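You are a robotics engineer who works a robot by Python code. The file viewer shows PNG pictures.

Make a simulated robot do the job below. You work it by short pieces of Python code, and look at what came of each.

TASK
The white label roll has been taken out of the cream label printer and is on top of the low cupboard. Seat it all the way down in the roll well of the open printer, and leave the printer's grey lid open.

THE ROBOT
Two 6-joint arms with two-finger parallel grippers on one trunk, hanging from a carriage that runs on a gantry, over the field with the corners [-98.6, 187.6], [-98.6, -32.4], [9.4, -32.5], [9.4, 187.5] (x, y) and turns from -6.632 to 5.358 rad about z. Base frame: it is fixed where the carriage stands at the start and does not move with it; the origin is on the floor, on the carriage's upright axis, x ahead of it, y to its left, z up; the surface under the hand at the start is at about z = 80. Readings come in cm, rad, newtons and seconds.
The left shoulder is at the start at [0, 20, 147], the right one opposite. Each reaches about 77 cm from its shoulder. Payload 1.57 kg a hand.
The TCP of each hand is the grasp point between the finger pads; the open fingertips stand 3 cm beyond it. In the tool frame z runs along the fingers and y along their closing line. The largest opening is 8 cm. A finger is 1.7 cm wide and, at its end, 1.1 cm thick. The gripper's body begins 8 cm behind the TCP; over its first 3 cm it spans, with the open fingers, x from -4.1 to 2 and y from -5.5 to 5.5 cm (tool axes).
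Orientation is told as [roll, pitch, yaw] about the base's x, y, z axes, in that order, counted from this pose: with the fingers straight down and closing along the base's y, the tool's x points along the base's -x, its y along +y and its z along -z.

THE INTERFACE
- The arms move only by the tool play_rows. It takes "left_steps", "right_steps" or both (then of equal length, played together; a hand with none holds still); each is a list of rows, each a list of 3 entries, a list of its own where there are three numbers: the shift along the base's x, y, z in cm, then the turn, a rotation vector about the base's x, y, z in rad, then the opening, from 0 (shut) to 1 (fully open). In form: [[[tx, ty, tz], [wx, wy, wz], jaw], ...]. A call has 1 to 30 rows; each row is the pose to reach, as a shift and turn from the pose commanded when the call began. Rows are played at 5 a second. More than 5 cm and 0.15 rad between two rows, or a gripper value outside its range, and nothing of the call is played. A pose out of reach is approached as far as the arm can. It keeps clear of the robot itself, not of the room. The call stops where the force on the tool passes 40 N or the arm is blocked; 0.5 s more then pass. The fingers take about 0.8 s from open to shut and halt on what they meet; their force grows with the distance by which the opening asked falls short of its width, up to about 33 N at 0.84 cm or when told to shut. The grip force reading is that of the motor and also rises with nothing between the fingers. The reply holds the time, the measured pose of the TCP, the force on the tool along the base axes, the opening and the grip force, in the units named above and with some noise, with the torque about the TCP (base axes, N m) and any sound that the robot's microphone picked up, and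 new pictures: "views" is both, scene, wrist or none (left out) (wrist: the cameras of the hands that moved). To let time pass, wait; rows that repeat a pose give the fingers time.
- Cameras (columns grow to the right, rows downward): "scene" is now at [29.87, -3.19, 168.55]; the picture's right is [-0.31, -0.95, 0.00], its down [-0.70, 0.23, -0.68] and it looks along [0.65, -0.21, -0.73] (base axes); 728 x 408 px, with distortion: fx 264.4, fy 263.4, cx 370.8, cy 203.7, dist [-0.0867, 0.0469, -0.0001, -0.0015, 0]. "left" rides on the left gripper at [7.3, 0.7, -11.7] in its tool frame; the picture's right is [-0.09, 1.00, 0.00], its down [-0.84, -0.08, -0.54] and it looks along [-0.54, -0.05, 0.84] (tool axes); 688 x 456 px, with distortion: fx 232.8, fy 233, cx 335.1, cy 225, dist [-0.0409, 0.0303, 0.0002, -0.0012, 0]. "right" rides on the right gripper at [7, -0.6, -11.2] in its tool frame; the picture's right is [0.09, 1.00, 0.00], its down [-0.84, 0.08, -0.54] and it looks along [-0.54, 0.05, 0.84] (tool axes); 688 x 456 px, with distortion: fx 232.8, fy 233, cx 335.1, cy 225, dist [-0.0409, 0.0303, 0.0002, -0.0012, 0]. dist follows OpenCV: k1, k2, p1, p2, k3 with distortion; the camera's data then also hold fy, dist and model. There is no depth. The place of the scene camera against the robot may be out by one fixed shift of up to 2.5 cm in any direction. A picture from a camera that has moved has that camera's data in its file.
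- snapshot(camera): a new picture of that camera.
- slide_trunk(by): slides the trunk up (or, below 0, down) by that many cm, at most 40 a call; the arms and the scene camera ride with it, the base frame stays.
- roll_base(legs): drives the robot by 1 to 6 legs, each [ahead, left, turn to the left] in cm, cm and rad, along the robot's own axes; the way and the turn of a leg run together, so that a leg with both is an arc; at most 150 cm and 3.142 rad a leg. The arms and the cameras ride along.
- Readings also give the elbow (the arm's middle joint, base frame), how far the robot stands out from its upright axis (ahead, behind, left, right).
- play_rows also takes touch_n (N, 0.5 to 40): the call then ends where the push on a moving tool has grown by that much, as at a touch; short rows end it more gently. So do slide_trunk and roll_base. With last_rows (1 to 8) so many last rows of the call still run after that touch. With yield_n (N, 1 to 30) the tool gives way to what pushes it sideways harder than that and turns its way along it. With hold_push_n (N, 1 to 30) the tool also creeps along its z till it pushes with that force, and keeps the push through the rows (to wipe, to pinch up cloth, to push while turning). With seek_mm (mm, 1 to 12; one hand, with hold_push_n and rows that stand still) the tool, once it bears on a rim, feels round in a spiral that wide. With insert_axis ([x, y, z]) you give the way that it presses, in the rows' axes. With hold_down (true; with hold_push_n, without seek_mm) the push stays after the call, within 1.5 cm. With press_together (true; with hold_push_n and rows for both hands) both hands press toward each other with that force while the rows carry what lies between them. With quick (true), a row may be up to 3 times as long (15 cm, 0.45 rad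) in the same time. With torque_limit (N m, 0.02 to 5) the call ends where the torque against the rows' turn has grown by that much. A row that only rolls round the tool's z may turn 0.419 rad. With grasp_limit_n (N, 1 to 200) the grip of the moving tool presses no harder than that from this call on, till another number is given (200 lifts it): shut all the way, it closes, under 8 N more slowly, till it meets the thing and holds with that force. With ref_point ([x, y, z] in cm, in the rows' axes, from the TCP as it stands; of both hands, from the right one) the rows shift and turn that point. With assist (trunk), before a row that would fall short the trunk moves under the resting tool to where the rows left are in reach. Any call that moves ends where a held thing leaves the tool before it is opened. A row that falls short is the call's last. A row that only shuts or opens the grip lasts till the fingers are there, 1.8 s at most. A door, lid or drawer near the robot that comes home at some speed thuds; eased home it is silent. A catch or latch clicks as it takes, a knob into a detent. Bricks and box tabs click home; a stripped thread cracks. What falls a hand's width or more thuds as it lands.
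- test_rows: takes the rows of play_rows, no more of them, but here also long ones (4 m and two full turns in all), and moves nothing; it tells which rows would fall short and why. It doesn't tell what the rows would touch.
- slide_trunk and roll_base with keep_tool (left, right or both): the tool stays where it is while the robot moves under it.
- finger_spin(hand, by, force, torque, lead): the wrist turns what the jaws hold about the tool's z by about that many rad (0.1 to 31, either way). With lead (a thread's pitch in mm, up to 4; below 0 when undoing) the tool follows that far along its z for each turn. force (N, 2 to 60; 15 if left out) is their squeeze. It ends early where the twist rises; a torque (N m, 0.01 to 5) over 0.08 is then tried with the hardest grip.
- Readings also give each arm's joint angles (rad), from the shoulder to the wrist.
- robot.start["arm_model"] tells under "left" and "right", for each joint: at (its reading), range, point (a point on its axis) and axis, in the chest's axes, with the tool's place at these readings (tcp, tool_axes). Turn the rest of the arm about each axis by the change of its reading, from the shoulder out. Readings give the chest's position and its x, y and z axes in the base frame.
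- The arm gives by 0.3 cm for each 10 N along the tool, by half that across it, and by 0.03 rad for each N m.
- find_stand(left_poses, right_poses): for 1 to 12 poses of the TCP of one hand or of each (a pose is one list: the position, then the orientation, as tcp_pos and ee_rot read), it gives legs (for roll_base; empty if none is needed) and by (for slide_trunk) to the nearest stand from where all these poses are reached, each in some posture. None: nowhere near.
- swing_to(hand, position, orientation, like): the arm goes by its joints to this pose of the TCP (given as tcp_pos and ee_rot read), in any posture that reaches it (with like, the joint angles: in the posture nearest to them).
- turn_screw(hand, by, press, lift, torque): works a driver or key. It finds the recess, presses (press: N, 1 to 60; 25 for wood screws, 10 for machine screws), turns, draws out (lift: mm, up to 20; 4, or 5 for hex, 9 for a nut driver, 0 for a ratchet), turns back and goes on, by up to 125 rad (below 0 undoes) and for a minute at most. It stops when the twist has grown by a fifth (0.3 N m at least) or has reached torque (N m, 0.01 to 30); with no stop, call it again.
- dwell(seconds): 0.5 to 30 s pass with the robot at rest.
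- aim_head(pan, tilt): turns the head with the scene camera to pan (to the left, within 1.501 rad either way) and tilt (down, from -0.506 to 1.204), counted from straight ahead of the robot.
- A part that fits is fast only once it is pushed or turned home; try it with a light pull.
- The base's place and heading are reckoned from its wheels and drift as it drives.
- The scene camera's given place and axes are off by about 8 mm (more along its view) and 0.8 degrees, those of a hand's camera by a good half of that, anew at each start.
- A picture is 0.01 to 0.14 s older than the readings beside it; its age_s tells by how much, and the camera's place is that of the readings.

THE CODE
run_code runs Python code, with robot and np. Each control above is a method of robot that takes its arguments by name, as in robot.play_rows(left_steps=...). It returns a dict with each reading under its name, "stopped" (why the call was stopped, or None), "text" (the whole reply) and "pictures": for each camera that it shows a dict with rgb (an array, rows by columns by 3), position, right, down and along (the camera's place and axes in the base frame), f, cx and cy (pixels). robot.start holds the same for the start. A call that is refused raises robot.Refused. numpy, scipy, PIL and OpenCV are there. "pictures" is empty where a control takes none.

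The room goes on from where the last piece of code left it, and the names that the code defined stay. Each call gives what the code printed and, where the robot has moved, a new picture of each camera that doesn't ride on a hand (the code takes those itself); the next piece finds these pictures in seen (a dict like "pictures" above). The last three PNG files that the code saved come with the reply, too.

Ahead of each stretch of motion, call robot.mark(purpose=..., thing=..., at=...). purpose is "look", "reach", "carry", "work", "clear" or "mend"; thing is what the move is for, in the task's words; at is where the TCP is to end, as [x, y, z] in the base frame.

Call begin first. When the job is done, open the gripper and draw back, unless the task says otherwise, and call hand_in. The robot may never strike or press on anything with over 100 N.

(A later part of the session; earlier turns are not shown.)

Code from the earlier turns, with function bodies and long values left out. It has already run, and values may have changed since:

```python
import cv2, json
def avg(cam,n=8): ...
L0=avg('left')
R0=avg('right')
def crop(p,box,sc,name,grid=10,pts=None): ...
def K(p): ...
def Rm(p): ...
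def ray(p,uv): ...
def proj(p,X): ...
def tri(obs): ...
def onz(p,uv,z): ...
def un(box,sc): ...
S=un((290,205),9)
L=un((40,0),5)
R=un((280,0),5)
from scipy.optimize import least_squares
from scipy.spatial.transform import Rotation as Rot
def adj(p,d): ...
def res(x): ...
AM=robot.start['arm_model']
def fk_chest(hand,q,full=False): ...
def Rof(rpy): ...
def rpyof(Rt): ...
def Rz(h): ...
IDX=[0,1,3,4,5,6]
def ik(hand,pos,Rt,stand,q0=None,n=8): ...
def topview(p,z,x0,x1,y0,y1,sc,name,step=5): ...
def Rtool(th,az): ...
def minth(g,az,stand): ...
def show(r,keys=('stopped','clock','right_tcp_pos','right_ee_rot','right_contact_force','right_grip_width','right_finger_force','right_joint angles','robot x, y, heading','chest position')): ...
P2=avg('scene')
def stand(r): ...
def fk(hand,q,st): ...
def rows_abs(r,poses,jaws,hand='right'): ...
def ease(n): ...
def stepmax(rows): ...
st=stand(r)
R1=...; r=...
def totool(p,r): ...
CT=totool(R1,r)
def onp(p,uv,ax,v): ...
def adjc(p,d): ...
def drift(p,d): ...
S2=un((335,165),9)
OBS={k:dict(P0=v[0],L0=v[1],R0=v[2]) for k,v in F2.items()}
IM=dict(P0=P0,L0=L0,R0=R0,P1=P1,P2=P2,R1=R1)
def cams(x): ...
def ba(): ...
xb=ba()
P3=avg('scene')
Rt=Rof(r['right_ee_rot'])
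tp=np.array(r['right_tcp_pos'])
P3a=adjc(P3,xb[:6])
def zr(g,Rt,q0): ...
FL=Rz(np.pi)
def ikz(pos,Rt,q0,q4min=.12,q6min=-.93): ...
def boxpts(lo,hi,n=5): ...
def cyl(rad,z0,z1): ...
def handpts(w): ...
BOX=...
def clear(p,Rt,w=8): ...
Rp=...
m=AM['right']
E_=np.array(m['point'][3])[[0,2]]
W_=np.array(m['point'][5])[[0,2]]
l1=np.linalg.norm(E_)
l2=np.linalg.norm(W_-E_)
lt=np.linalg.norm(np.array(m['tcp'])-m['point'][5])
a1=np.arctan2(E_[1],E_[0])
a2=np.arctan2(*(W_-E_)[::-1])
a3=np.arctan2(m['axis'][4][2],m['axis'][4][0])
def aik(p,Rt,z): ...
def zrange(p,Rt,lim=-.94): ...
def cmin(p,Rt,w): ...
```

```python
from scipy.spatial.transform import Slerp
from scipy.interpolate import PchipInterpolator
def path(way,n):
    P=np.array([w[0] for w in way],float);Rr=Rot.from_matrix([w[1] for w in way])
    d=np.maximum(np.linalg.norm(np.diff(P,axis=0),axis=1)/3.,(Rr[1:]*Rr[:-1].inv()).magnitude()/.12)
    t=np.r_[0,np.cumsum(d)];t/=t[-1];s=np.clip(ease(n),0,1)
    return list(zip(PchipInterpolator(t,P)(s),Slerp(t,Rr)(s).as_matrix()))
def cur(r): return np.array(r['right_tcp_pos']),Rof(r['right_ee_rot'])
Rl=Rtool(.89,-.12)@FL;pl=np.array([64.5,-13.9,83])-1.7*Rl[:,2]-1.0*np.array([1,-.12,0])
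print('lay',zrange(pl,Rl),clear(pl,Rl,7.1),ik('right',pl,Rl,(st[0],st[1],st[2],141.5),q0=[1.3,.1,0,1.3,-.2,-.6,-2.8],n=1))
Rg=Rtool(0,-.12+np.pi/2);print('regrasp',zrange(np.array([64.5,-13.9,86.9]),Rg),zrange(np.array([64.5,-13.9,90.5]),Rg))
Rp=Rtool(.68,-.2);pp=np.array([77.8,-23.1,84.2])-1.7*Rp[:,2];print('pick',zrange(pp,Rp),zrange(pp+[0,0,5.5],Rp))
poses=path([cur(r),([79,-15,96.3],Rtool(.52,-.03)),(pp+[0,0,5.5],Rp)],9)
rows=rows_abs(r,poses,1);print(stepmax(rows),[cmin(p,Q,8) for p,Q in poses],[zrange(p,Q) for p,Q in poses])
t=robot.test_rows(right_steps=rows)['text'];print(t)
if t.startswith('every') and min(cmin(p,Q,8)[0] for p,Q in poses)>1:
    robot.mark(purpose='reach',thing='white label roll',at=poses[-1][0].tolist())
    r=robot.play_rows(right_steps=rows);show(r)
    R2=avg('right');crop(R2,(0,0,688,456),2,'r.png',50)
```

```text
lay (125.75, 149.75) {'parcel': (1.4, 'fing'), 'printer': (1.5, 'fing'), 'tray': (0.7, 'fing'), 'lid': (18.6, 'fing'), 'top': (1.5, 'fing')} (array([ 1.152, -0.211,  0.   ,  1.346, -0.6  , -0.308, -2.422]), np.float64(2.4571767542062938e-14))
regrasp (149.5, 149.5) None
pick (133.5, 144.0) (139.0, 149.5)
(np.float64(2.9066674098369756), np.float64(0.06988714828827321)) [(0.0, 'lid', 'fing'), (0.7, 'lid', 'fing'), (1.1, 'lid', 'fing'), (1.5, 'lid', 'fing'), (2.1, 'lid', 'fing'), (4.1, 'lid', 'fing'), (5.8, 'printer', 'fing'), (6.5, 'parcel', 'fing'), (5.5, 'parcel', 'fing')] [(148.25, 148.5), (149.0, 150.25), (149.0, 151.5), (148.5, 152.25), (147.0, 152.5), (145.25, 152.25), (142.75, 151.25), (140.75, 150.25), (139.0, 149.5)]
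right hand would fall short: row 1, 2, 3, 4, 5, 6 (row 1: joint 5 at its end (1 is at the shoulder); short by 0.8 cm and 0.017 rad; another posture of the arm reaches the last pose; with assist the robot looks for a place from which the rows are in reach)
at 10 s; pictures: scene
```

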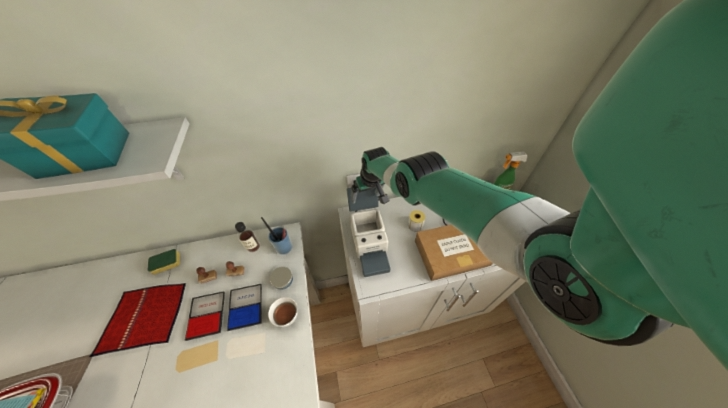

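```python
del BOX['lid']
for i in range(6):
    z0=89+2*i;BOX['lid%d'%i]=([83.3+.28*(z0-89.3),-9.2,z0],[85+.28*(z0-89.3),2.2,z0+2])
st=stand(r);q0=np.array(r['right_joint angles'])
q1_,e=ik('right',pp+[0,0,5.5],Rp,st,q0=[1.45,.3,0,1.1,0,-.7,0],n=1);print(q1_,e)
poses=[fk('right',q0+(q1_-q0)*s,st) for s in ease(9)]
rows=rows_abs(r,poses,1);print(stepmax(rows),[cmin(p,Q,8) for p,Q in poses]);print(np.array([p for p,_ in poses]))
t=robot.test_rows(right_steps=rows)['text'];print(t)
if t.startswith('every') and min(cmin(p,Q,8)[0] for p,Q in poses)>=.7:
    robot.mark(purpose='reach',thing='white label roll',at=poses[-1][0].tolist())
    r=robot.play_rows(right_steps=rows);show(r)
    R2=avg('right');crop(R2,(0,0,688,456),2,'r.png',50)
```

```text
[ 1.449  0.395  0.     0.806 -0.008 -0.521  0.011] 4.655050365763198e-10
(np.float64(3.016487567959597), np.float64(0.07041547108283755)) [(0.2, 'lid3', 'fing'), (0.4, 'lid2', 'fing'), (0.3, 'lid2', 'fing'), (-0.1, 'lid1', 'fing'), (0.8, 'lid0', 'fing'), (3.5, 'lid0', 'fing'), (5.7, 'printer', 'fing'), (6.4, 'parcel', 'fing'), (5.5, 'parcel', 'fing')]
[[ 82.201  -5.486  98.327]
 [ 82.271  -7.515  97.141]
 [ 82.125  -9.955  95.828]
 [ 81.678 -12.614  94.533]
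 [ 80.913 -15.292  93.375]
 [ 79.891 -17.801  92.432]
 [ 78.738 -19.98   91.737]
 [ 77.627 -21.705  91.28 ]
 [ 76.752 -22.888  91.022]]
every row is in reach
at 10 s; pictures: scene
```

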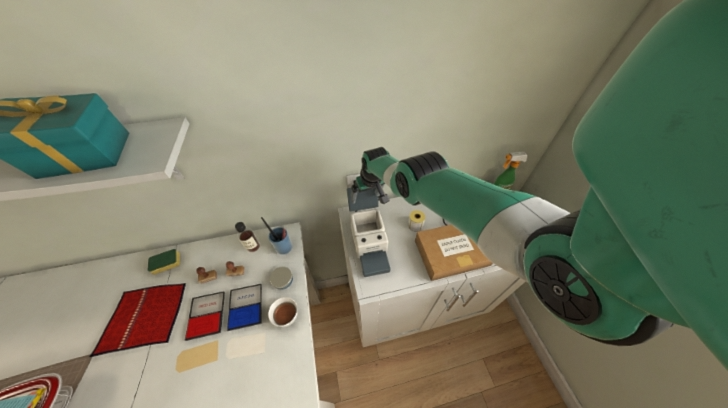

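```python
def jpath(qs,n,ts=None):
    qs=np.array(qs,float)
    if ts is None:
        ts=np.r_[0,np.cumsum(np.abs(np.diff(qs,axis=0))@np.array([2,1,0,1,.3,.5,.5]))];ts/=ts[-1]
    return [fk('right',q,st) for q in PchipInterpolator(ts,qs)(np.clip(ease(n),0,1))]
poses=jpath([q0,[1.17,.35+.9-.53,0,.53,0,-.9,0],[1.33,.45+.79-.66,0,.66,0,-.79,0],q1_],11,[0,.3,.65,1])
rows=rows_abs(r,poses,1);print(stepmax(rows),[cmin(p,Q,8) for p,Q in poses]);print(np.array([p for p,_ in poses]))
t=robot.test_rows(right_steps=rows)['text'];print(t)
if t.startswith('every') and min(cmin(p,Q,8)[0] for p,Q in poses)>=.6:
    robot.mark(purpose='reach',thing='white label roll',at=poses[-1][0].tolist())
    r=robot.play_rows(right_steps=rows);show(r)
    R2=avg('right');crop(R2,(0,0,688,456),2,'r.png',50)
```

```text
(np.float64(2.912634691928338), np.float64(0.07095892018109096)) [(0.6, 'lid2', 'fing'), (1.1, 'lid2', 'fing'), (2.2, 'lid1', 'fing'), (1.9, 'printer', 'fing'), (1.1, 'printer', 'fing'), (0.7, 'printer', 'fing'), (3.0, 'printer', 'fing'), (5.0, 'printer', 'fing'), (6.2, 'parcel', 'fing'), (5.8, 'parcel', 'fing'), (5.5, 'parcel', 'fing')]
[[ 81.515  -4.808  98.077]
 [ 80.839  -5.982  96.747]
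 [ 80.028  -7.56   95.418]
 [ 79.112  -9.509  94.164]
 [ 78.7   -12.094  93.316]
 [ 78.575 -14.948  92.749]
 [ 78.202 -17.362  92.131]
 [ 77.753 -19.292  91.564]
 [ 77.384 -20.884  91.214]
 [ 77.045 -22.086  91.056]
 [ 76.752 -22.888  91.022]]
every row is in reach
stopped None
clock 12.3
right_tcp_pos [76.93, -22.97, 91.07]
right_ee_rot [0.003, -0.682, -0.206]
right_contact_force [0.0, 0.4, -0.9]
right_grip_width 8.02
right_finger_force 0.1
right_joint angles [1.449, 0.408, 0.0, 0.773, -0.009, -0.499, 0.017]
robot x, y, heading [8.92, -7.1, 1.255]
chest position [9.12, -7.04, 146.81]
at 12 s; pictures: scene, r.png
```

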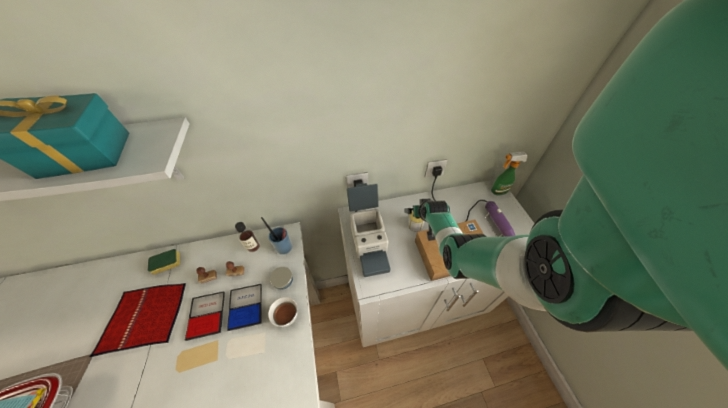

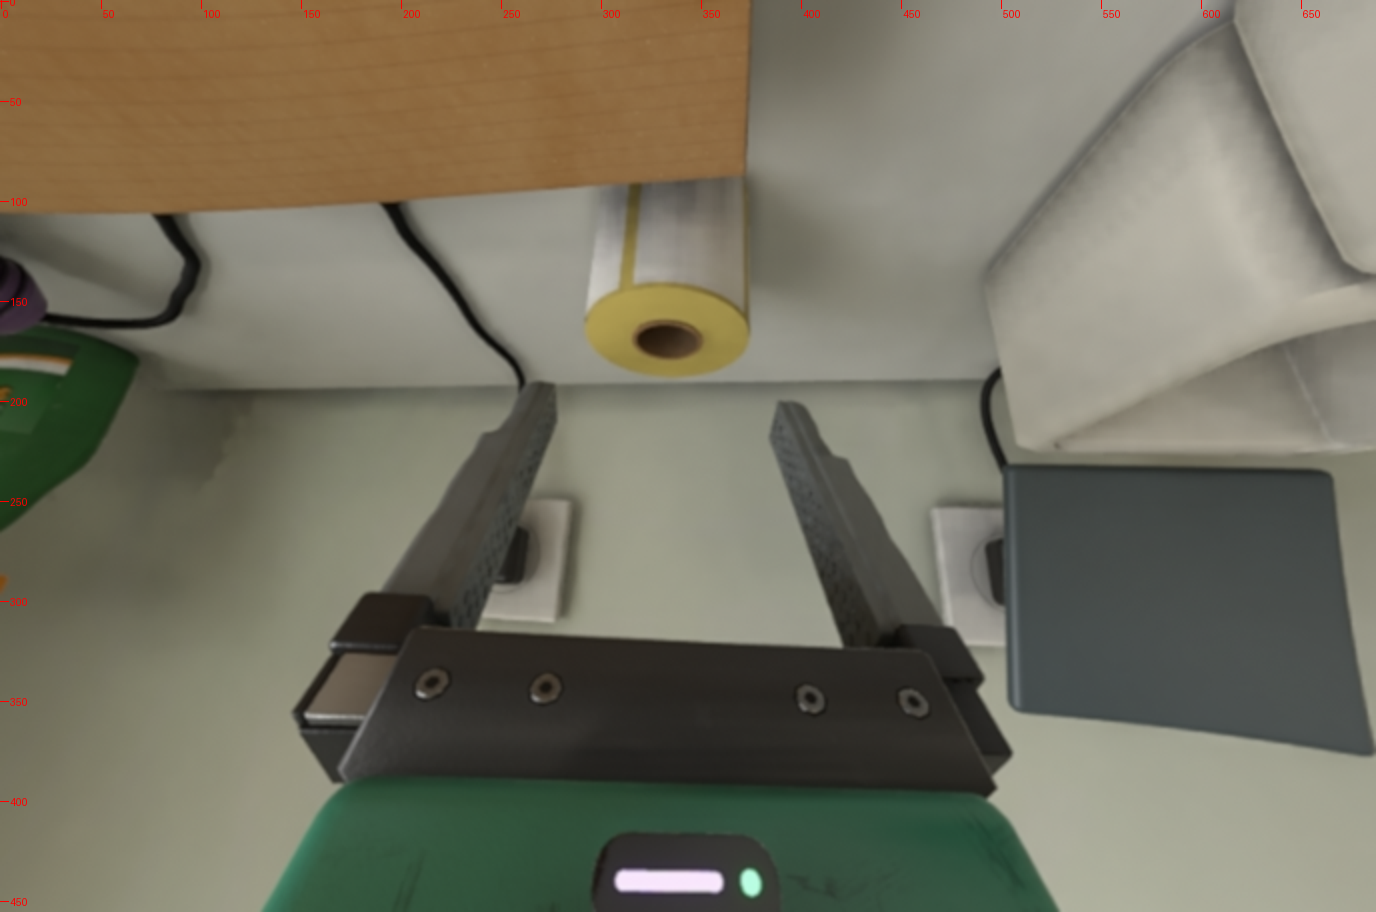

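```python
H=un((0,0),2)
IM['R2']=R2
for k,v in dict(rolltop=H(668,340),parcel=H(745,175),lidBR=H(1011,465),lidBL=H(1333,470),lidTR=H(1017,713),lidTL=H(1376,757)).items(): OBS[k]['R2']=v
xb=ba();C=cams(xb);CTa=adjc(CT,xb[12:18])
def yellow_contour(p,seed):
    a=cv2.resize(np.asarray(p['rgb'],np.float32),None,fx=4,fy=4,interpolation=cv2.INTER_CUBIC)
    y=(a[...,1]-a[...,2])/(a[...,1]+5);sx,sy=int(seed[0]*4),int(seed[1]*4)
    mk=((y>(y[sy,sx]+.08)/2)&(a[...,0]<1.3*a[...,1])).astype(np.uint8)
    n,lab=cv2.connectedComponents(mk);mk=(lab==lab[sy,sx]).astype(np.uint8)
    c=max(cv2.findContours(mk,cv2.RETR_EXTERNAL,cv2.CHAIN_APPROX_NONE)[0],key=len)[:,0]
    return (c+.5)/4-.5
cs={'R2':yellow_contour(R2,(305,165)),'R1':yellow_contour(R1,(110,25)),'L0':yellow_contour(L0,(74,106)),'R0':yellow_contour(R0,(305,73))}
cs['R1']=cs['R1'][(cs['R1'][:,1]>14)|((cs['R1'][:,0]<60)&(cs['R1'][:,1]>2))]
def circ(n,z):
    X=np.array([onz(C[n],u,z) for u in cs[n][::4]])[:,:2]
    o=least_squares(lambda v:np.linalg.norm(X-v[:2],axis=1)-v[2],[78,-23,3],loss='cauchy',f_scale=.05);return o.x*[1,1,2]
for z in (85.8,86.1,86.4): print(z,{n:circ(n,z) for n in cs})
```

```text
35.55438168866413 [[ 0.277  2.223  0.367 -0.005 -0.01  -0.004]
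 [ 0.032 -0.17   0.604  0.003  0.006 -0.001]
 [-0.065 -0.422 -1.433 -0.004 -0.01  -0.009]
 [-0.139  0.388 -0.007  0.798  2.942  4.004]]
rolltop [ 77.939 -23.282  85.983]
btnL [70.602 -0.637 88.848]
btnR [70.575 -6.237 88.82 ]
lidTL [86.416  1.803 98.974]
lidTR [86.226 -9.099 98.944]
lidBL [83.711  1.878 89.173]
lidBR [83.521 -9.031 89.112]
parcel [ 71.262 -20.595  85.799]
85.8 {'R2': array([ 78.064, -23.33 ,   6.251]), 'R1': array([ 77.677, -23.27 ,   6.265]), 'L0': array([ 78.167, -23.302,   6.551]), 'R0': array([ 78.112, -23.327,   6.127])}
86.1 {'R2': array([ 76.314, -25.862,  10.957]), 'R1': array([ 77.585, -23.05 ,   6.182]), 'L0': array([ 77.667, -22.741,   6.467]), 'R0': array([ 77.641, -23.297,   6.057])}
86.4 {'R2': array([ 75.882, -25.701,  10.603]), 'R1': array([ 77.493, -22.83 ,   6.099]), 'L0': array([ 77.167, -22.18 ,   6.383]), 'R0': array([ 77.17 , -23.267,   5.986])}
at 12 s; pictures: none, as the robot has not moved
```

```python
robot.mark(purpose='reach',thing='white label roll',at=[76.9,-23.0,85.35])
r=robot.slide_trunk(by=-5.7,touch_n=8);show(r)
if not r['stopped']:
    r=robot.play_rows(right_steps=[[[0,0,0],[0,0,0],0]],grasp_limit_n=22);show(r)
R3=avg('right');crop(R3,(0,0,688,456),2,'r.png',50)
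```

```text
stopped None
clock 16.3
right_tcp_pos [76.82, -22.91, 85.43]
right_ee_rot [0.003, -0.681, -0.203]
right_contact_force [0.6, -0.4, -0.4]
right_grip_width 8.02
right_finger_force 0.1
right_joint angles [1.447, 0.407, 0.0, 0.778, -0.01, -0.503, 0.019]
robot x, y, heading [8.92, -7.1, 1.255]
chest position [9.08, -7.12, 141.4]
stopped None
clock 17.7
right_tcp_pos [76.84, -22.89, 85.31]
right_ee_rot [0.003, -0.683, -0.204]
right_contact_force [0.3, -0.5, 0.1]
right_grip_width 5.9
right_finger_force 20.0
right_joint angles [1.447, 0.41, 0.0, 0.768, -0.012, -0.496, 0.021]
robot x, y, heading [8.92, -7.09, 1.255]
chest position [9.08, -7.11, 141.4]
at 18 s; pictures: scene, r.png
```

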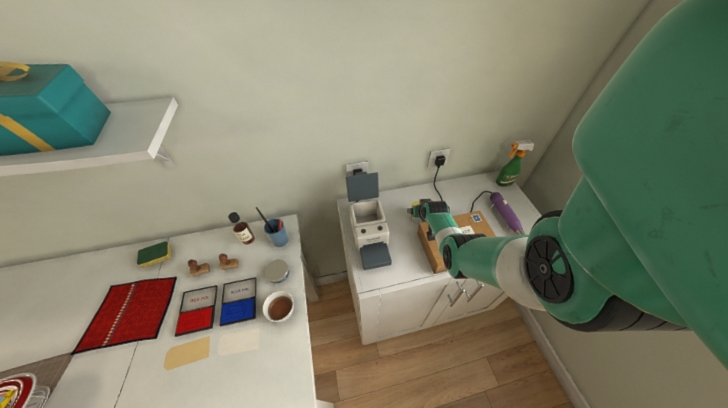

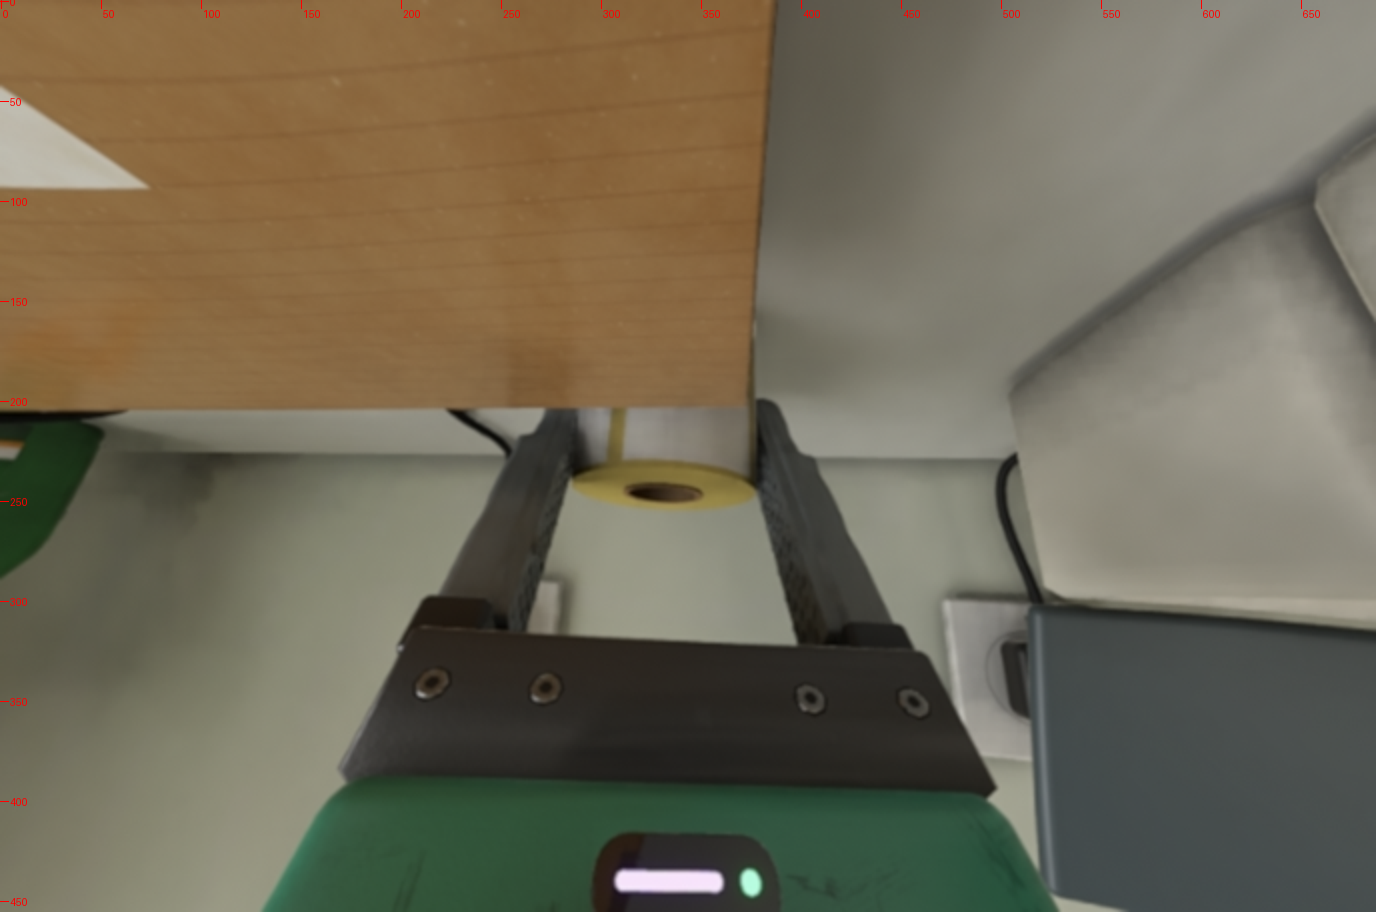

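```python
IM['R3']=R3
for k,v in dict(parcel=H(749,407),lidBR=H(1037,605),lidTR=H(1053,897)).items(): OBS[k]['R3']=v
xb=ba();C=cams(xb);CTa=adjc(CT,xb[12:18])
print('parcel edge',onz(C['R2'],H(745,175),85.85),onz(C['R2'],H(750,0),85.85),onz(C['P2'],(435.5,274.5),85.85))
print('tray',tri([(C['P0'],S(511,763)),(C['L0'],L(372,189)),(C['R0'],R(746,91))]),onz(C['P0'],S(560,966),79.7),onz(C['P2'],S2(514,957),79.7))
p0,Rt0=cur(r)
cT=Rt0.T@(np.array([77.9,-23.2,82.8])-p0);cT[1]=0;aT=Rt0.T@[0,0,1.];print(cT,aT)
th1=-r['right_ee_rot'][1];th2=np.pi/2-th1;azL=-.08;st=stand(r)
def rollpts(p,Q):
    e2=np.array([0,1.,0]);e1=np.cross(e2,aT)
    return np.array([p+Q@(cT+3.1*(np.cos(a)*e1+np.sin(a)*e2)+h*aT) for a in np.arange(0,6.28,.2) for h in (-3.15,-1.5,0,1.5,3.15)])
def cpts(X):
    out=[]
    for b,(lo,hi) in BOX.items():
        d=np.maximum(np.array(lo)-X,X-np.array(hi));out.append((round(float((np.linalg.norm(np.maximum(d,0),axis=1)+np.minimum(d.max(1),0)).min()),1),b))
    return min(out)
c0=p0+Rt0@cT;cL=np.array([64.3,-13.8,82.75])
n=30;tt=np.arange(1,n+1)/n
cp=PchipInterpolator([0,.13,.32,.52,.72,.85,1],[c0,c0+[-.1,1.,4.],[75,-17.5,90],[69.5,-14.6,90.7],[65,-13.9,89.3],cL+[0,0,4.3],cL+[0,0,1.3]])(tt)
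w=np.minimum(1,np.minimum(np.maximum(tt-.04,0)/.1,np.maximum(.9-tt,0)/.12));ph=np.cumsum(w)/w.sum()
poses=[]
for c,s in zip(cp,ph):
    Q=Rtool(th1+(th2-th1)*min(1,s*1.6),-.204+(azL+.204)*s)@Rz(-np.pi*s);poses.append((c-Q@cT,Q))
rows=rows_abs(r,poses,0);print(stepmax(rows))
q=np.array(r['right_joint angles'])
for p,Q in poses:
    q,e=ik('right',p,Q,st,q0=q,n=1);print(np.round(q,2),round(e,2),cmin(p,Q,6),cpts(rollpts(p,Q)))
print(robot.test_rows(right_steps=rows)['text'])
```

```text
38.98260355374756 [[ 0.321  2.201  0.349 -0.004 -0.01  -0.004]
 [ 0.076 -0.1    0.585  0.001  0.006  0.   ]
 [-0.058 -0.434 -1.444 -0.003 -0.009 -0.009]
 [-0.151  0.391 -0.007  0.799  2.941  4.006]]
rolltop [ 77.884 -23.281  86.031]
btnL [70.59  -0.651 88.862]
btnR [70.554 -6.251 88.845]
lidTL [86.407  1.803 98.982]
lidTR [86.243 -9.122 98.96 ]
lidBL [83.704  1.871 89.178]
lidBR [83.584 -9.052 89.04 ]
parcel [ 71.182 -20.59   85.9  ]
parcel edge [ 71.225 -20.619  85.85 ] [ 67.955 -20.619  85.85 ] [ 53.66  -20.472  85.85 ]
tray (array([68.037, -8.094, 82.657]), [[0.1, -0.2], [-0.4, -0.5], [0.4, 0.0]]) [61.117 -7.802 79.7  ] [61.27  -8.204 79.7  ]
[0.73  0.    2.641] [-0.631  0.002 -0.776]
(np.float64(1.3360659250062379), np.float64(0.14477637943650923))
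[ 1.44  0.37  0.    0.88 -0.02 -0.57  0.03] 0.0 (2.7, 'parcel', 'cam') (0.9, 'top')
[ 1.44  0.34  0.    0.98 -0.02 -0.64 -0.  ] 0.0 (3.7, 'parcel', 'cam') (2.0, 'top')
[ 1.43  0.32  0.    1.06 -0.03 -0.68 -0.08] 0.0 (4.6, 'parcel', 'cam') (2.8, 'top')
[ 1.41  0.29  0.    1.12 -0.03 -0.71 -0.2 ] 0.0 (5.2, 'parcel', 'cam') (3.3, 'parcel')
[ 1.4   0.27  0.    1.18 -0.04 -0.73 -0.32] 0.0 (5.1, 'parcel', 'fing') (3.2, 'parcel')
[ 1.38  0.23  0.    1.25 -0.06 -0.75 -0.44] 0.0 (5.0, 'parcel', 'fing') (2.9, 'parcel')
[ 1.35  0.19  0.    1.32 -0.08 -0.77 -0.55] 0.0 (5.1, 'parcel', 'fing') (2.5, 'parcel')
[ 1.32  0.15  0.    1.39 -0.11 -0.78 -0.66] 0.0 (5.0, 'printer', 'fing') (2.1, 'parcel')
[ 1.29  0.12  0.    1.44 -0.13 -0.78 -0.77] 0.0 (4.4, 'printer', 'fing') (1.7, 'parcel')
[ 1.27  0.08  0.    1.48 -0.15 -0.77 -0.88] 0.0 (4.1, 'printer', 'fing') (1.6, 'parcel')
[ 1.25  0.04  0.    1.52 -0.17 -0.76 -1.  ] 0.0 (3.9, 'printer', 'fing') (1.6, 'parcel')
[ 1.23  0.    0.    1.56 -0.19 -0.75 -1.11] 0.0 (3.8, 'printer', 'fing') (1.9, 'parcel')
[ 1.21 -0.04  0.    1.6  -0.21 -0.74 -1.22] 0.0 (3.8, 'printer', 'fing') (2.2, 'parcel')
[ 1.19 -0.08  0.    1.63 -0.23 -0.72 -1.34] 0.0 (4.0, 'printer', 'fing') (1.9, 'printer')
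[ 1.17 -0.12  0.    1.66 -0.26 -0.69 -1.45] 0.0 (4.2, 'printer', 'fing') (1.6, 'printer')
[ 1.16 -0.16  0.    1.68 -0.27 -0.67 -1.57] 0.0 (4.3, 'printer', 'fing') (1.4, 'printer')
[ 1.16 -0.19  0.    1.7  -0.28 -0.65 -1.7 ] 0.0 (3.7, 'printer', 'fing') (1.2, 'printer')
[ 1.15 -0.22  0.    1.71 -0.29 -0.64 -1.84] 0.0 (3.0, 'printer', 'fing') (1.3, 'printer')
[ 1.15 -0.25  0.    1.72 -0.29 -0.62 -1.98] 0.0 (2.3, 'printer', 'fing') (1.7, 'printer')
[ 1.15 -0.27  0.    1.72 -0.29 -0.6  -2.11] 0.0 (1.6, 'printer', 'fing') (2.0, 'printer')
[ 1.16 -0.29  0.    1.72 -0.29 -0.57 -2.26] 0.0 (1.1, 'printer', 'fing') (2.1, 'printer')
[ 1.16 -0.3   0.    1.71 -0.28 -0.55 -2.41] 0.0 (1.3, 'printer', 'fing') (2.3, 'printer')
[ 1.17 -0.3   0.    1.69 -0.27 -0.53 -2.56] 0.0 (1.3, 'printer', 'fing') (2.1, 'printer')
[ 1.18 -0.3   0.    1.66 -0.26 -0.49 -2.69] 0.0 (1.7, 'printer', 'fing') (2.1, 'printer')
[ 1.18 -0.3   0.    1.63 -0.27 -0.46 -2.77] 0.0 (2.0, 'printer', 'fing') (2.0, 'printer')
[ 1.19 -0.29  0.    1.6  -0.27 -0.44 -2.8 ] 0.0 (2.1, 'parcel', 'fing') (1.9, 'printer')
[ 1.19 -0.28  0.    1.56 -0.29 -0.41 -2.78] 0.0 (2.0, 'parcel', 'fing') (1.9, 'printer')
[ 1.19 -0.27  0.    1.52 -0.31 -0.38 -2.76] 0.0 (1.8, 'tray', 'fing') (1.9, 'printer')
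[ 1.19 -0.26  0.    1.48 -0.33 -0.36 -2.73] 0.0 (1.3, 'tray', 'fing') (1.8, 'top')
[ 1.19 -0.25  0.    1.44 -0.36 -0.33 -2.7 ] 0.0 (1.1, 'tray', 'fing') (1.1, 'top')
right hand would fall short: row 25, 26, 27, 28, 29, 30 (row 25: joint 6 at its end (1 is at the shoulder); short by 0.1 cm and 0.297 rad; another posture of the arm reaches the last pose; with assist the robot looks for a place from which the rows are in reach)
at 18 s; pictures: scene
```

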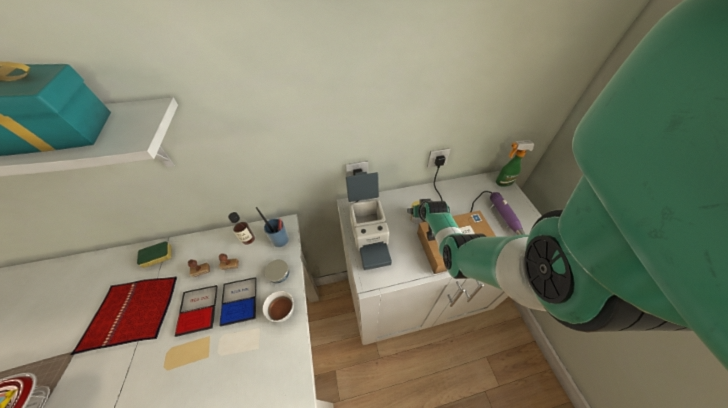

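```python
def flip(azL,sg,cL):
    cp=PchipInterpolator([0,.13,.32,.52,.72,.85,1],[c0,c0+[-.1,1.,4.],[75,-17.8,90.2],[69.5,-15.2,91.],[65,-14.4,89.8],cL+[0,0,4.6],cL+[0,0,1.3]])(tt)
    poses=[]
    for c,s in zip(cp,ph):
        Q=Rtool(th1+(th2-th1)*min(1,s*1.6),-.204+(azL+.204)*s)@Rz(sg*np.pi*s);poses.append((c-Q@cT,Q))
    return poses
cL=np.array([64.3,-14.3,82.75])
for azL,sg in ((-.1,-1),(-.14,-1),(-.18,-1),(-.25,-1),(.05,1),(.1,1),(.15,1)):
    poses=flip(azL,sg,cL);rows=rows_abs(r,poses,0);q=np.array(r['right_joint angles']);qq=[]
    for p,Q in poses:
        q,e=ik('right',p,Q,st,q0=q,n=1);qq.append(q[6])
    print(azL,np.round(qq[-9:],2),np.round(stepmax(rows),3),min(cmin(p,Q,6) for p,Q in poses),cmin(poses[-1][0]-[0,0,1.3],poses[-1][1],7),robot.test_rows(right_steps=rows)['text'][:170])
```

```text
-0.1 [-2.41 -2.55 -2.67 -2.75 -2.78 -2.76 -2.73 -2.7  -2.67] [1.301 0.144] (1.5, 'parcel', 'fing') (1.0, 'parcel', 'fing') right hand would fall short: row 25, 26, 27, 28, 29, 30 (row 25: joint 6 at its end (1 is at the shoulder); short by 0.2 cm and 0.297 rad; another posture of the arm reac
-0.14 [-2.28 -2.42 -2.52 -2.58 -2.6  -2.58 -2.54 -2.5  -2.46] [1.302 0.143] (1.5, 'parcel', 'fing') (0.9, 'tray', 'fing') right hand would fall short: row 25, 26, 27, 28, 29, 30 (row 25: joint 6 at its end (1 is at the shoulder); short by 0.2 cm and 0.436 rad; another posture of the arm reac
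-0.18 [-2.17 -2.29 -2.39 -2.44 -2.45 -2.42 -2.38 -2.34 -2.29] [1.303 0.141] (1.4, 'printer', 'fing') (0.8, 'tray', 'fing') right hand would fall short: row 26, 27, 28, 29, 30 (row 26: joint 6 at its end (1 is at the shoulder); short by 0.2 cm and 0.541 rad; another posture of the arm reaches 
-0.25 [-1.99 -2.11 -2.19 -2.23 -2.24 -2.21 -2.17 -2.12 -2.07] [1.305 0.139] (1.3, 'printer', 'fing') (0.7, 'tray', 'fing') every row is in reach
0.05 [2.54 2.63 2.71 2.75 2.76 2.74 2.71 2.68 2.64] [1.193 0.134] (1.3, 'parcel', 'fing') (0.7, 'parcel', 'fing') every row is in reach
0.1 [2.37 2.45 2.51 2.54 2.55 2.52 2.48 2.44 2.39] [1.189 0.132] (1.1, 'parcel', 'fing') (0.4, 'parcel', 'fing') every row is in reach
0.15 [2.22 2.29 2.35 2.37 2.37 2.34 2.3  2.25 2.2 ] [1.185 0.131] (0.8, 'parcel', 'fing') (0.2, 'parcel', 'fing') every row is in reach
at 18 s; pictures: scene
```

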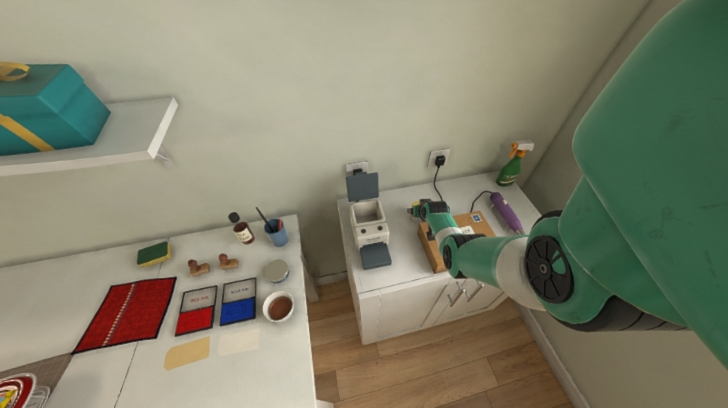

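```python
def unwrap(rows):
    prev=np.zeros(3)
    for x in rows:
        v=np.array(x[1]);a=np.linalg.norm(v)
        if a>1e-6:
            v2=v*(a-2*np.pi)/a
            if np.linalg.norm(v2-prev)<np.linalg.norm(v-prev): v=v2
        x[1]=v.tolist();prev=v
    return rows
azL=-.12
poses=flip(azL,-1,cL);rows=unwrap(rows_abs(r,poses,0))
t=robot.test_rows(right_steps=rows)['text'];print(t,np.linalg.norm(np.diff([x[1] for x in rows],axis=0),axis=1).max())
if t.startswith('every'):
    robot.mark(purpose='carry',thing='white label roll',at=poses[-1][0].tolist())
    r=robot.play_rows(right_steps=rows);show(r);print(poses[-1][0],rpyof(poses[-1][1]))
    R4=avg('right');crop(R4,(0,0,688,456),2,'r.png',50)
```

```text
every row is in reach 0.14341638416560457
stopped None
clock 24.3
right_tcp_pos [61.62, -13.94, 85.29]
right_ee_rot [-0.001, 0.892, 3.019]
right_contact_force [-0.1, 0.7, -1.4]
right_grip_width 5.9
right_finger_force 19.7
right_joint angles [1.168, -0.251, 0.0, 1.44, -0.497, -0.346, -2.536]
robot x, y, heading [8.92, -7.1, 1.255]
chest position [9.08, -7.11, 141.4]
[ 61.808 -14.     85.151] [0.    0.888 3.022]
at 24 s; pictures: scene, r.png
```

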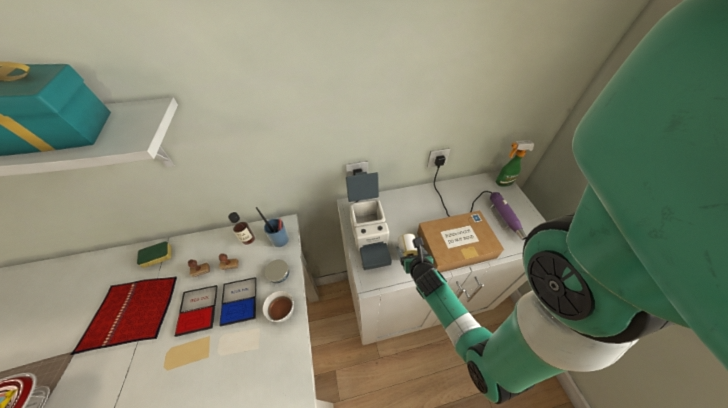

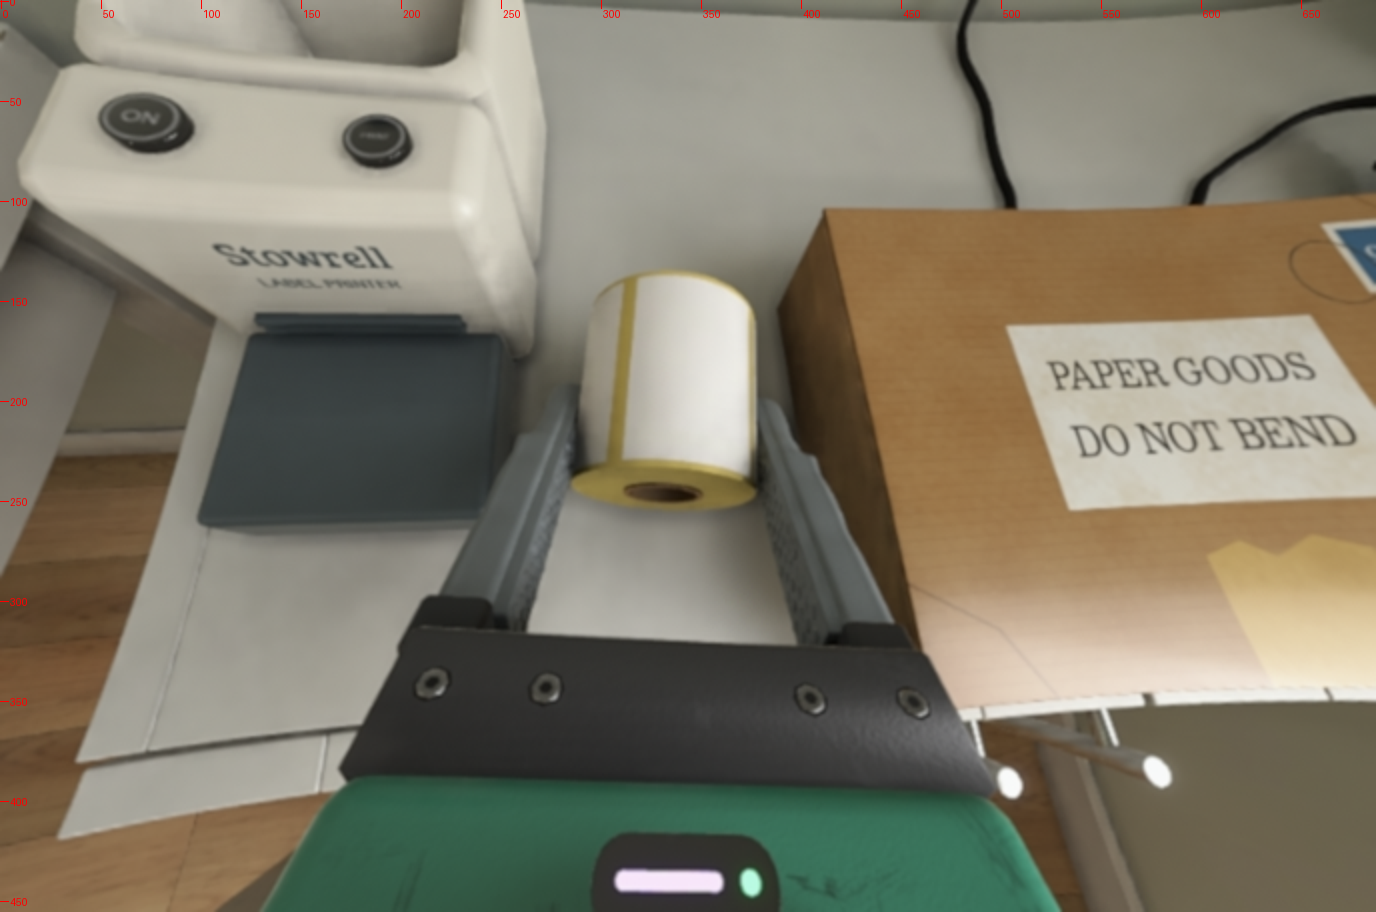

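```python
IM['R4']=R4
for k,v in dict(parcel=H(824,208),btnL=H(141,117),btnR=H(375,136)).items(): OBS[k]['R4']=v
xb=ba();C=cams(xb);CTa=adjc(CT,xb[12:18])
e2=np.array([0,1.,0]);e1=np.cross(e2,aT);aa=np.linspace(0,2*np.pi,720)
near=[H(*u) for u in ((571,484),(600,499),(664,510),(725,507),(757,492))];far=[H(*u) for u in ((596,295),(628,276),(670,269),(715,277),(748,297))]
def rr(v):
    c=cT+v[0]*e1+v[1]*e2;out=[]
    for h,U in ((v[3],near),(v[4],far)):
        uv=proj(CTa,c+h*aT+v[2]*(np.outer(np.cos(aa),e1)+np.outer(np.sin(aa),e2))).astype(np.float32)
        out+=[cv2.pointPolygonTest(uv,(float(u[0]),float(u[1])),True) for u in U]
    out+=list(proj(CTa,c+v[3]*aT)[0]-H(663,493))+[v[0]/.1]
    return out
o=least_squares(rr,[0.01,0.01,3.05,3.1,-3.1],diff_step=1e-2,x_scale=1);print(o.x,np.round(o.fun,1),'length',o.x[3]-o.x[4])
robot.mark(purpose='carry',thing='white label roll',at=[61.7,-14,83.8])
r=robot.play_rows(right_steps=[[[0,0,-d],[0,0,0],0] for d in (.45,.85,1.1,1.3,1.45,1.6,1.75,1.9,2.05,2.2)],touch_n=3);show(r);print(r['text'][:200])
```

```text
44.795234006432594 [[ 0.25   2.15   0.277 -0.005 -0.01  -0.004]
 [ 0.069  0.06   0.654 -0.001  0.005  0.001]
 [-0.092 -0.412 -1.329 -0.002 -0.012 -0.009]
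 [-0.172  0.615 -0.011  0.79   2.869  3.974]]
rolltop [ 77.904 -23.252  86.096]
btnL [70.593 -0.583 89.011]
btnR [70.521 -6.155 88.992]
lidTL [86.484  1.831 99.005]
lidTR [86.346 -9.105 98.982]
lidBL [83.786  1.899 89.202]
lidBR [83.679 -9.032 89.052]
parcel [ 71.252 -20.612  85.928]
[-0.003  0.025  3.023  3.476 -2.923] [ 0.1  0.8 -0.2  0.1  0.3 -0.4  0.7  0.2 -0.  -1.   0.6 -0.6 -0. ] length 6.3992186131367355
stopped stopped in row 8 (right hand): the force on the tool changed by as much as was asked; the commanded pose now lies on the row's line, as far along as the tool got
clock 26.3
right_tcp_pos [61.87, -13.95, 83.66]
right_ee_rot [-0.001, 0.892, 3.02]
right_contact_force [0.2, 0.1, 0.0]
right_grip_width 5.89
right_finger_force 19.4
right_joint angles [1.169, -0.218, 0.0, 1.34, -0.602, -0.286, -2.428]
robot x, y, heading [8.93, -7.09, 1.255]
chest position [9.09, -7.12, 141.39]
clock: 26.3
left_tcp_pos: [6.23, 48.46, 103.66]
left_ee_rot: [0.0, -1.0, 1.255]
left_contact_force: [0.3, -1.5, -1.1]
left_wrist_torque: [0.02, -0.02, 0.03]
left_grip_width: 7.98
left_finger_force: 0.
at 26 s; pictures: scene
```

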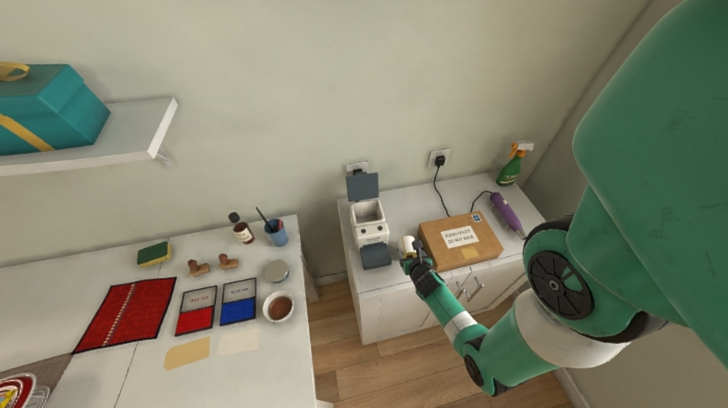

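```python
pL,QL=cur(r);cRoll=pL+QL@(cT+.28*aT);print(cRoll,QL@aT)
robot.mark(purpose='clear',thing='white label roll',at=pL.tolist())
r=robot.play_rows(right_steps=[[[0,0,0],[0,0,0],j] for j in (.79,.87)]);show(r)
R5=avg('right');crop(R5,(200,100,480,330),4,'r.png',50)
```

```text
[ 64.088 -14.219  82.569] [-0.993  0.118 -0.004]
stopped None
clock 27.5
right_tcp_pos [61.87, -13.96, 83.65]
right_ee_rot [-0.001, 0.892, 3.02]
right_contact_force [-0.5, 0.0, 0.8]
right_grip_width 6.95
right_finger_force 0.0
right_joint angles [1.171, -0.218, 0.0, 1.339, -0.602, -0.286, -2.428]
robot x, y, heading [8.92, -7.1, 1.255]
chest position [9.08, -7.12, 141.4]
at 28 s; pictures: scene, r.png
```

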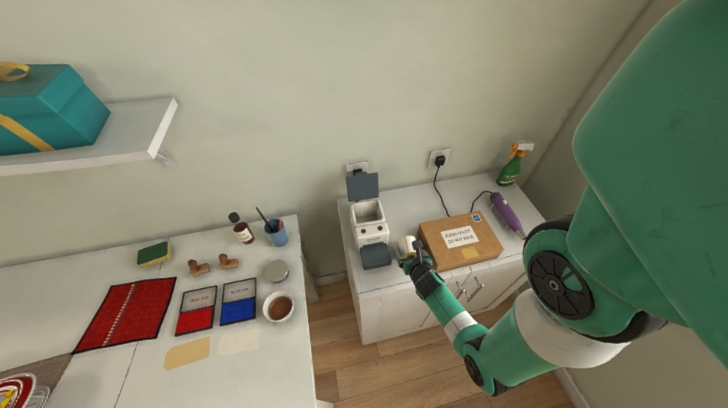

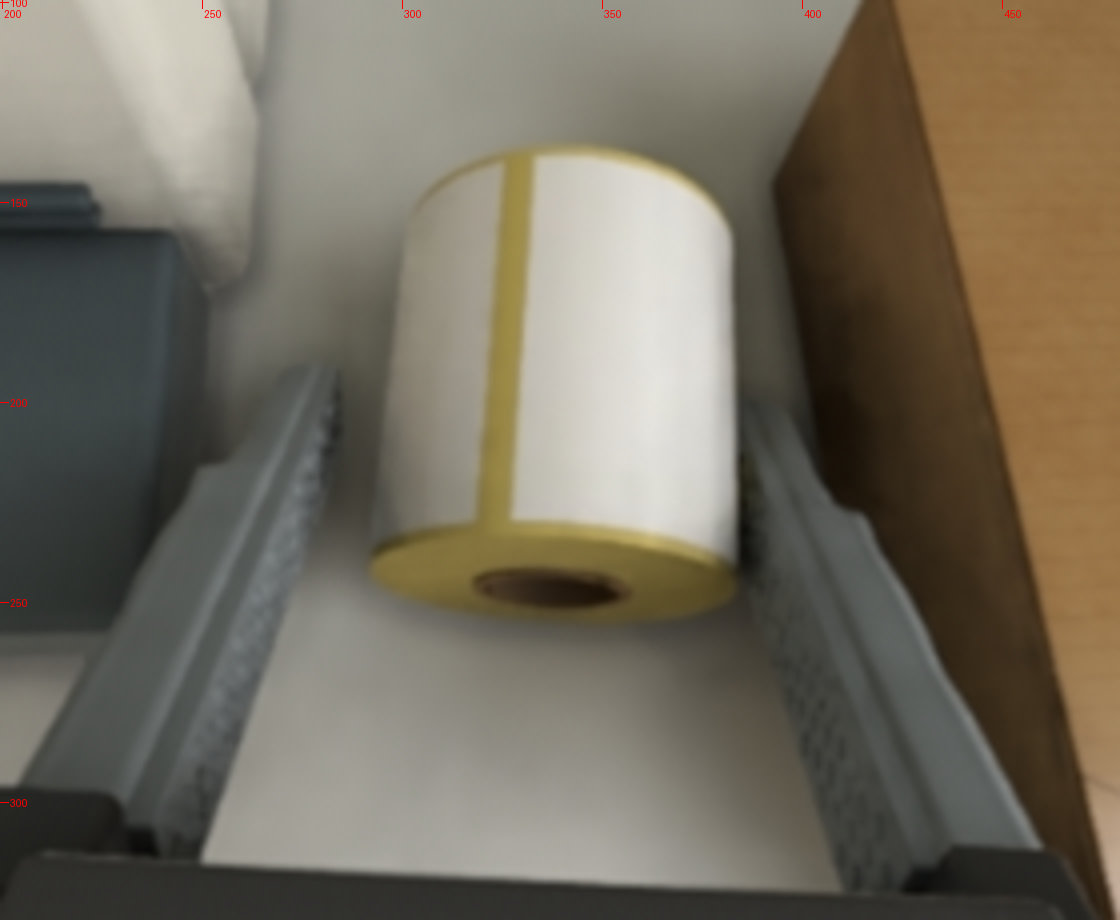

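```python
robot.mark(purpose='clear',thing='white label roll',at=[61.9,-14,95.3])
r=robot.slide_trunk(by=11.7);show(r)
R6=avg('right');crop(R6,(0,0,688,456),2,'r.png',50)
P4=avg('scene');crop(P4,(335,190,455,310),9,'a.png',10,proj(adjc(P4,xb[:6]),[cRoll+h*(QL@aT)+3*(np.cos(a)*QL@e1+np.sin(a)*QL@e2) for h in (-3.2,3.2) for a in aa[::20]]))
st=stand(r)
for th in (0,.1):
  Rg=Rtool(th,-.12+np.pi/2)
  print([(round(float(z),2),aik(np.array([64.05,-14.6,z]),Rg,st[3])) for z in np.arange(89.5,91.6,.2)])
```

```text
stopped None
clock 29.6
right_tcp_pos [61.77, -13.89, 95.43]
right_ee_rot [-0.001, 0.892, 3.019]
right_contact_force [0.9, 0.0, 0.2]
right_grip_width 6.95
right_finger_force 0.2
right_joint angles [1.169, -0.218, 0.0, 1.337, -0.609, -0.284, -2.419]
robot x, y, heading [8.92, -7.1, 1.255]
chest position [9.14, -7.16, 153.01]
[(89.5, None), (89.7, None), (89.9, None), (90.1, {'q1': np.float64(1.2895175863830226), 'q4': np.float64(0.39178602657224637), 'q6': np.float64(-0.947368232642464)}), (90.3, {'q1': np.float64(1.2895175863830226), 'q4': np.float64(0.4564192165065708), 'q6': np.float64(-0.9861906622741355)}), (90.5, {'q1': np.float64(1.2895175863830226), 'q4': np.float64(0.5050672024037852), 'q6': np.float64(-1.016051778736664)}), (90.7, {'q1': np.float64(1.2895175863830226), 'q4': np.float64(0.545749542712525), 'q6': np.float64(-1.0414572357469107)}), (90.9, {'q1': np.float64(1.2895175863830226), 'q4': np.float64(0.5814197261348184), 'q6': np.float64(-1.0640660940864786)}), (91.1, {'q1': np.float64(1.2895175863830226), 'q4': np.float64(0.6135588745310079), 'q6': np.float64(-1.0847102153594876)}), (91.3, {'q1': np.float64(1.2895175863830226), 'q4': np.float64(0.6430354152719624), 'q6': np.float64(-1.1038772838791144)}), (91.5, {'q1': np.float64(1.2895175863830226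), 'q4': np.float64(0.6704103110751358), 'q6': np.float64(-1.12188228910412)})]
[(89.5, None), (89.7, None), (89.9, None), (90.1, {'q1': np.float64(1.352011015164013), 'q4': np.float64(0.3900507042225787), 'q6': np.float64(-0.9446562219621143)}), (90.3, {'q1': np.float64(1.352011015164013), 'q4': np.float64(0.45538198863575485), 'q6': np.float64(-0.9835717556943028)}), (90.5, {'q1': np.float64(1.352011015164013), 'q4': np.float64(0.5043499571675891), 'q6': np.float64(-1.0133915875181885)}), (90.7, {'q1': np.float64(1.352011015164013), 'q4': np.float64(0.5452362345202402), 'q6': np.float64(-1.0387287173778046)}), (90.9, {'q1': np.float64(1.352011015164013), 'q4': np.float64(0.581055992535322), 'q6': np.float64(-1.0612623852211953)}), (91.1, {'q1': np.float64(1.352011015164013), 'q4': np.float64(0.6133137776379991), 'q6': np.float64(-1.0818304136846246)}), (91.3, {'q1': np.float64(1.352011015164013), 'q4': np.float64(0.6428892125471131), 'q6': np.float64(-1.1009225816917187)}), (91.5, {'q1': np.float64(1.352011015164013), 'q4': np.float64(0.6703494119772637), 'q6': np.float64(-1.1188546391412113)})]
at 30 s; pictures: scene, r.png, a.png
```

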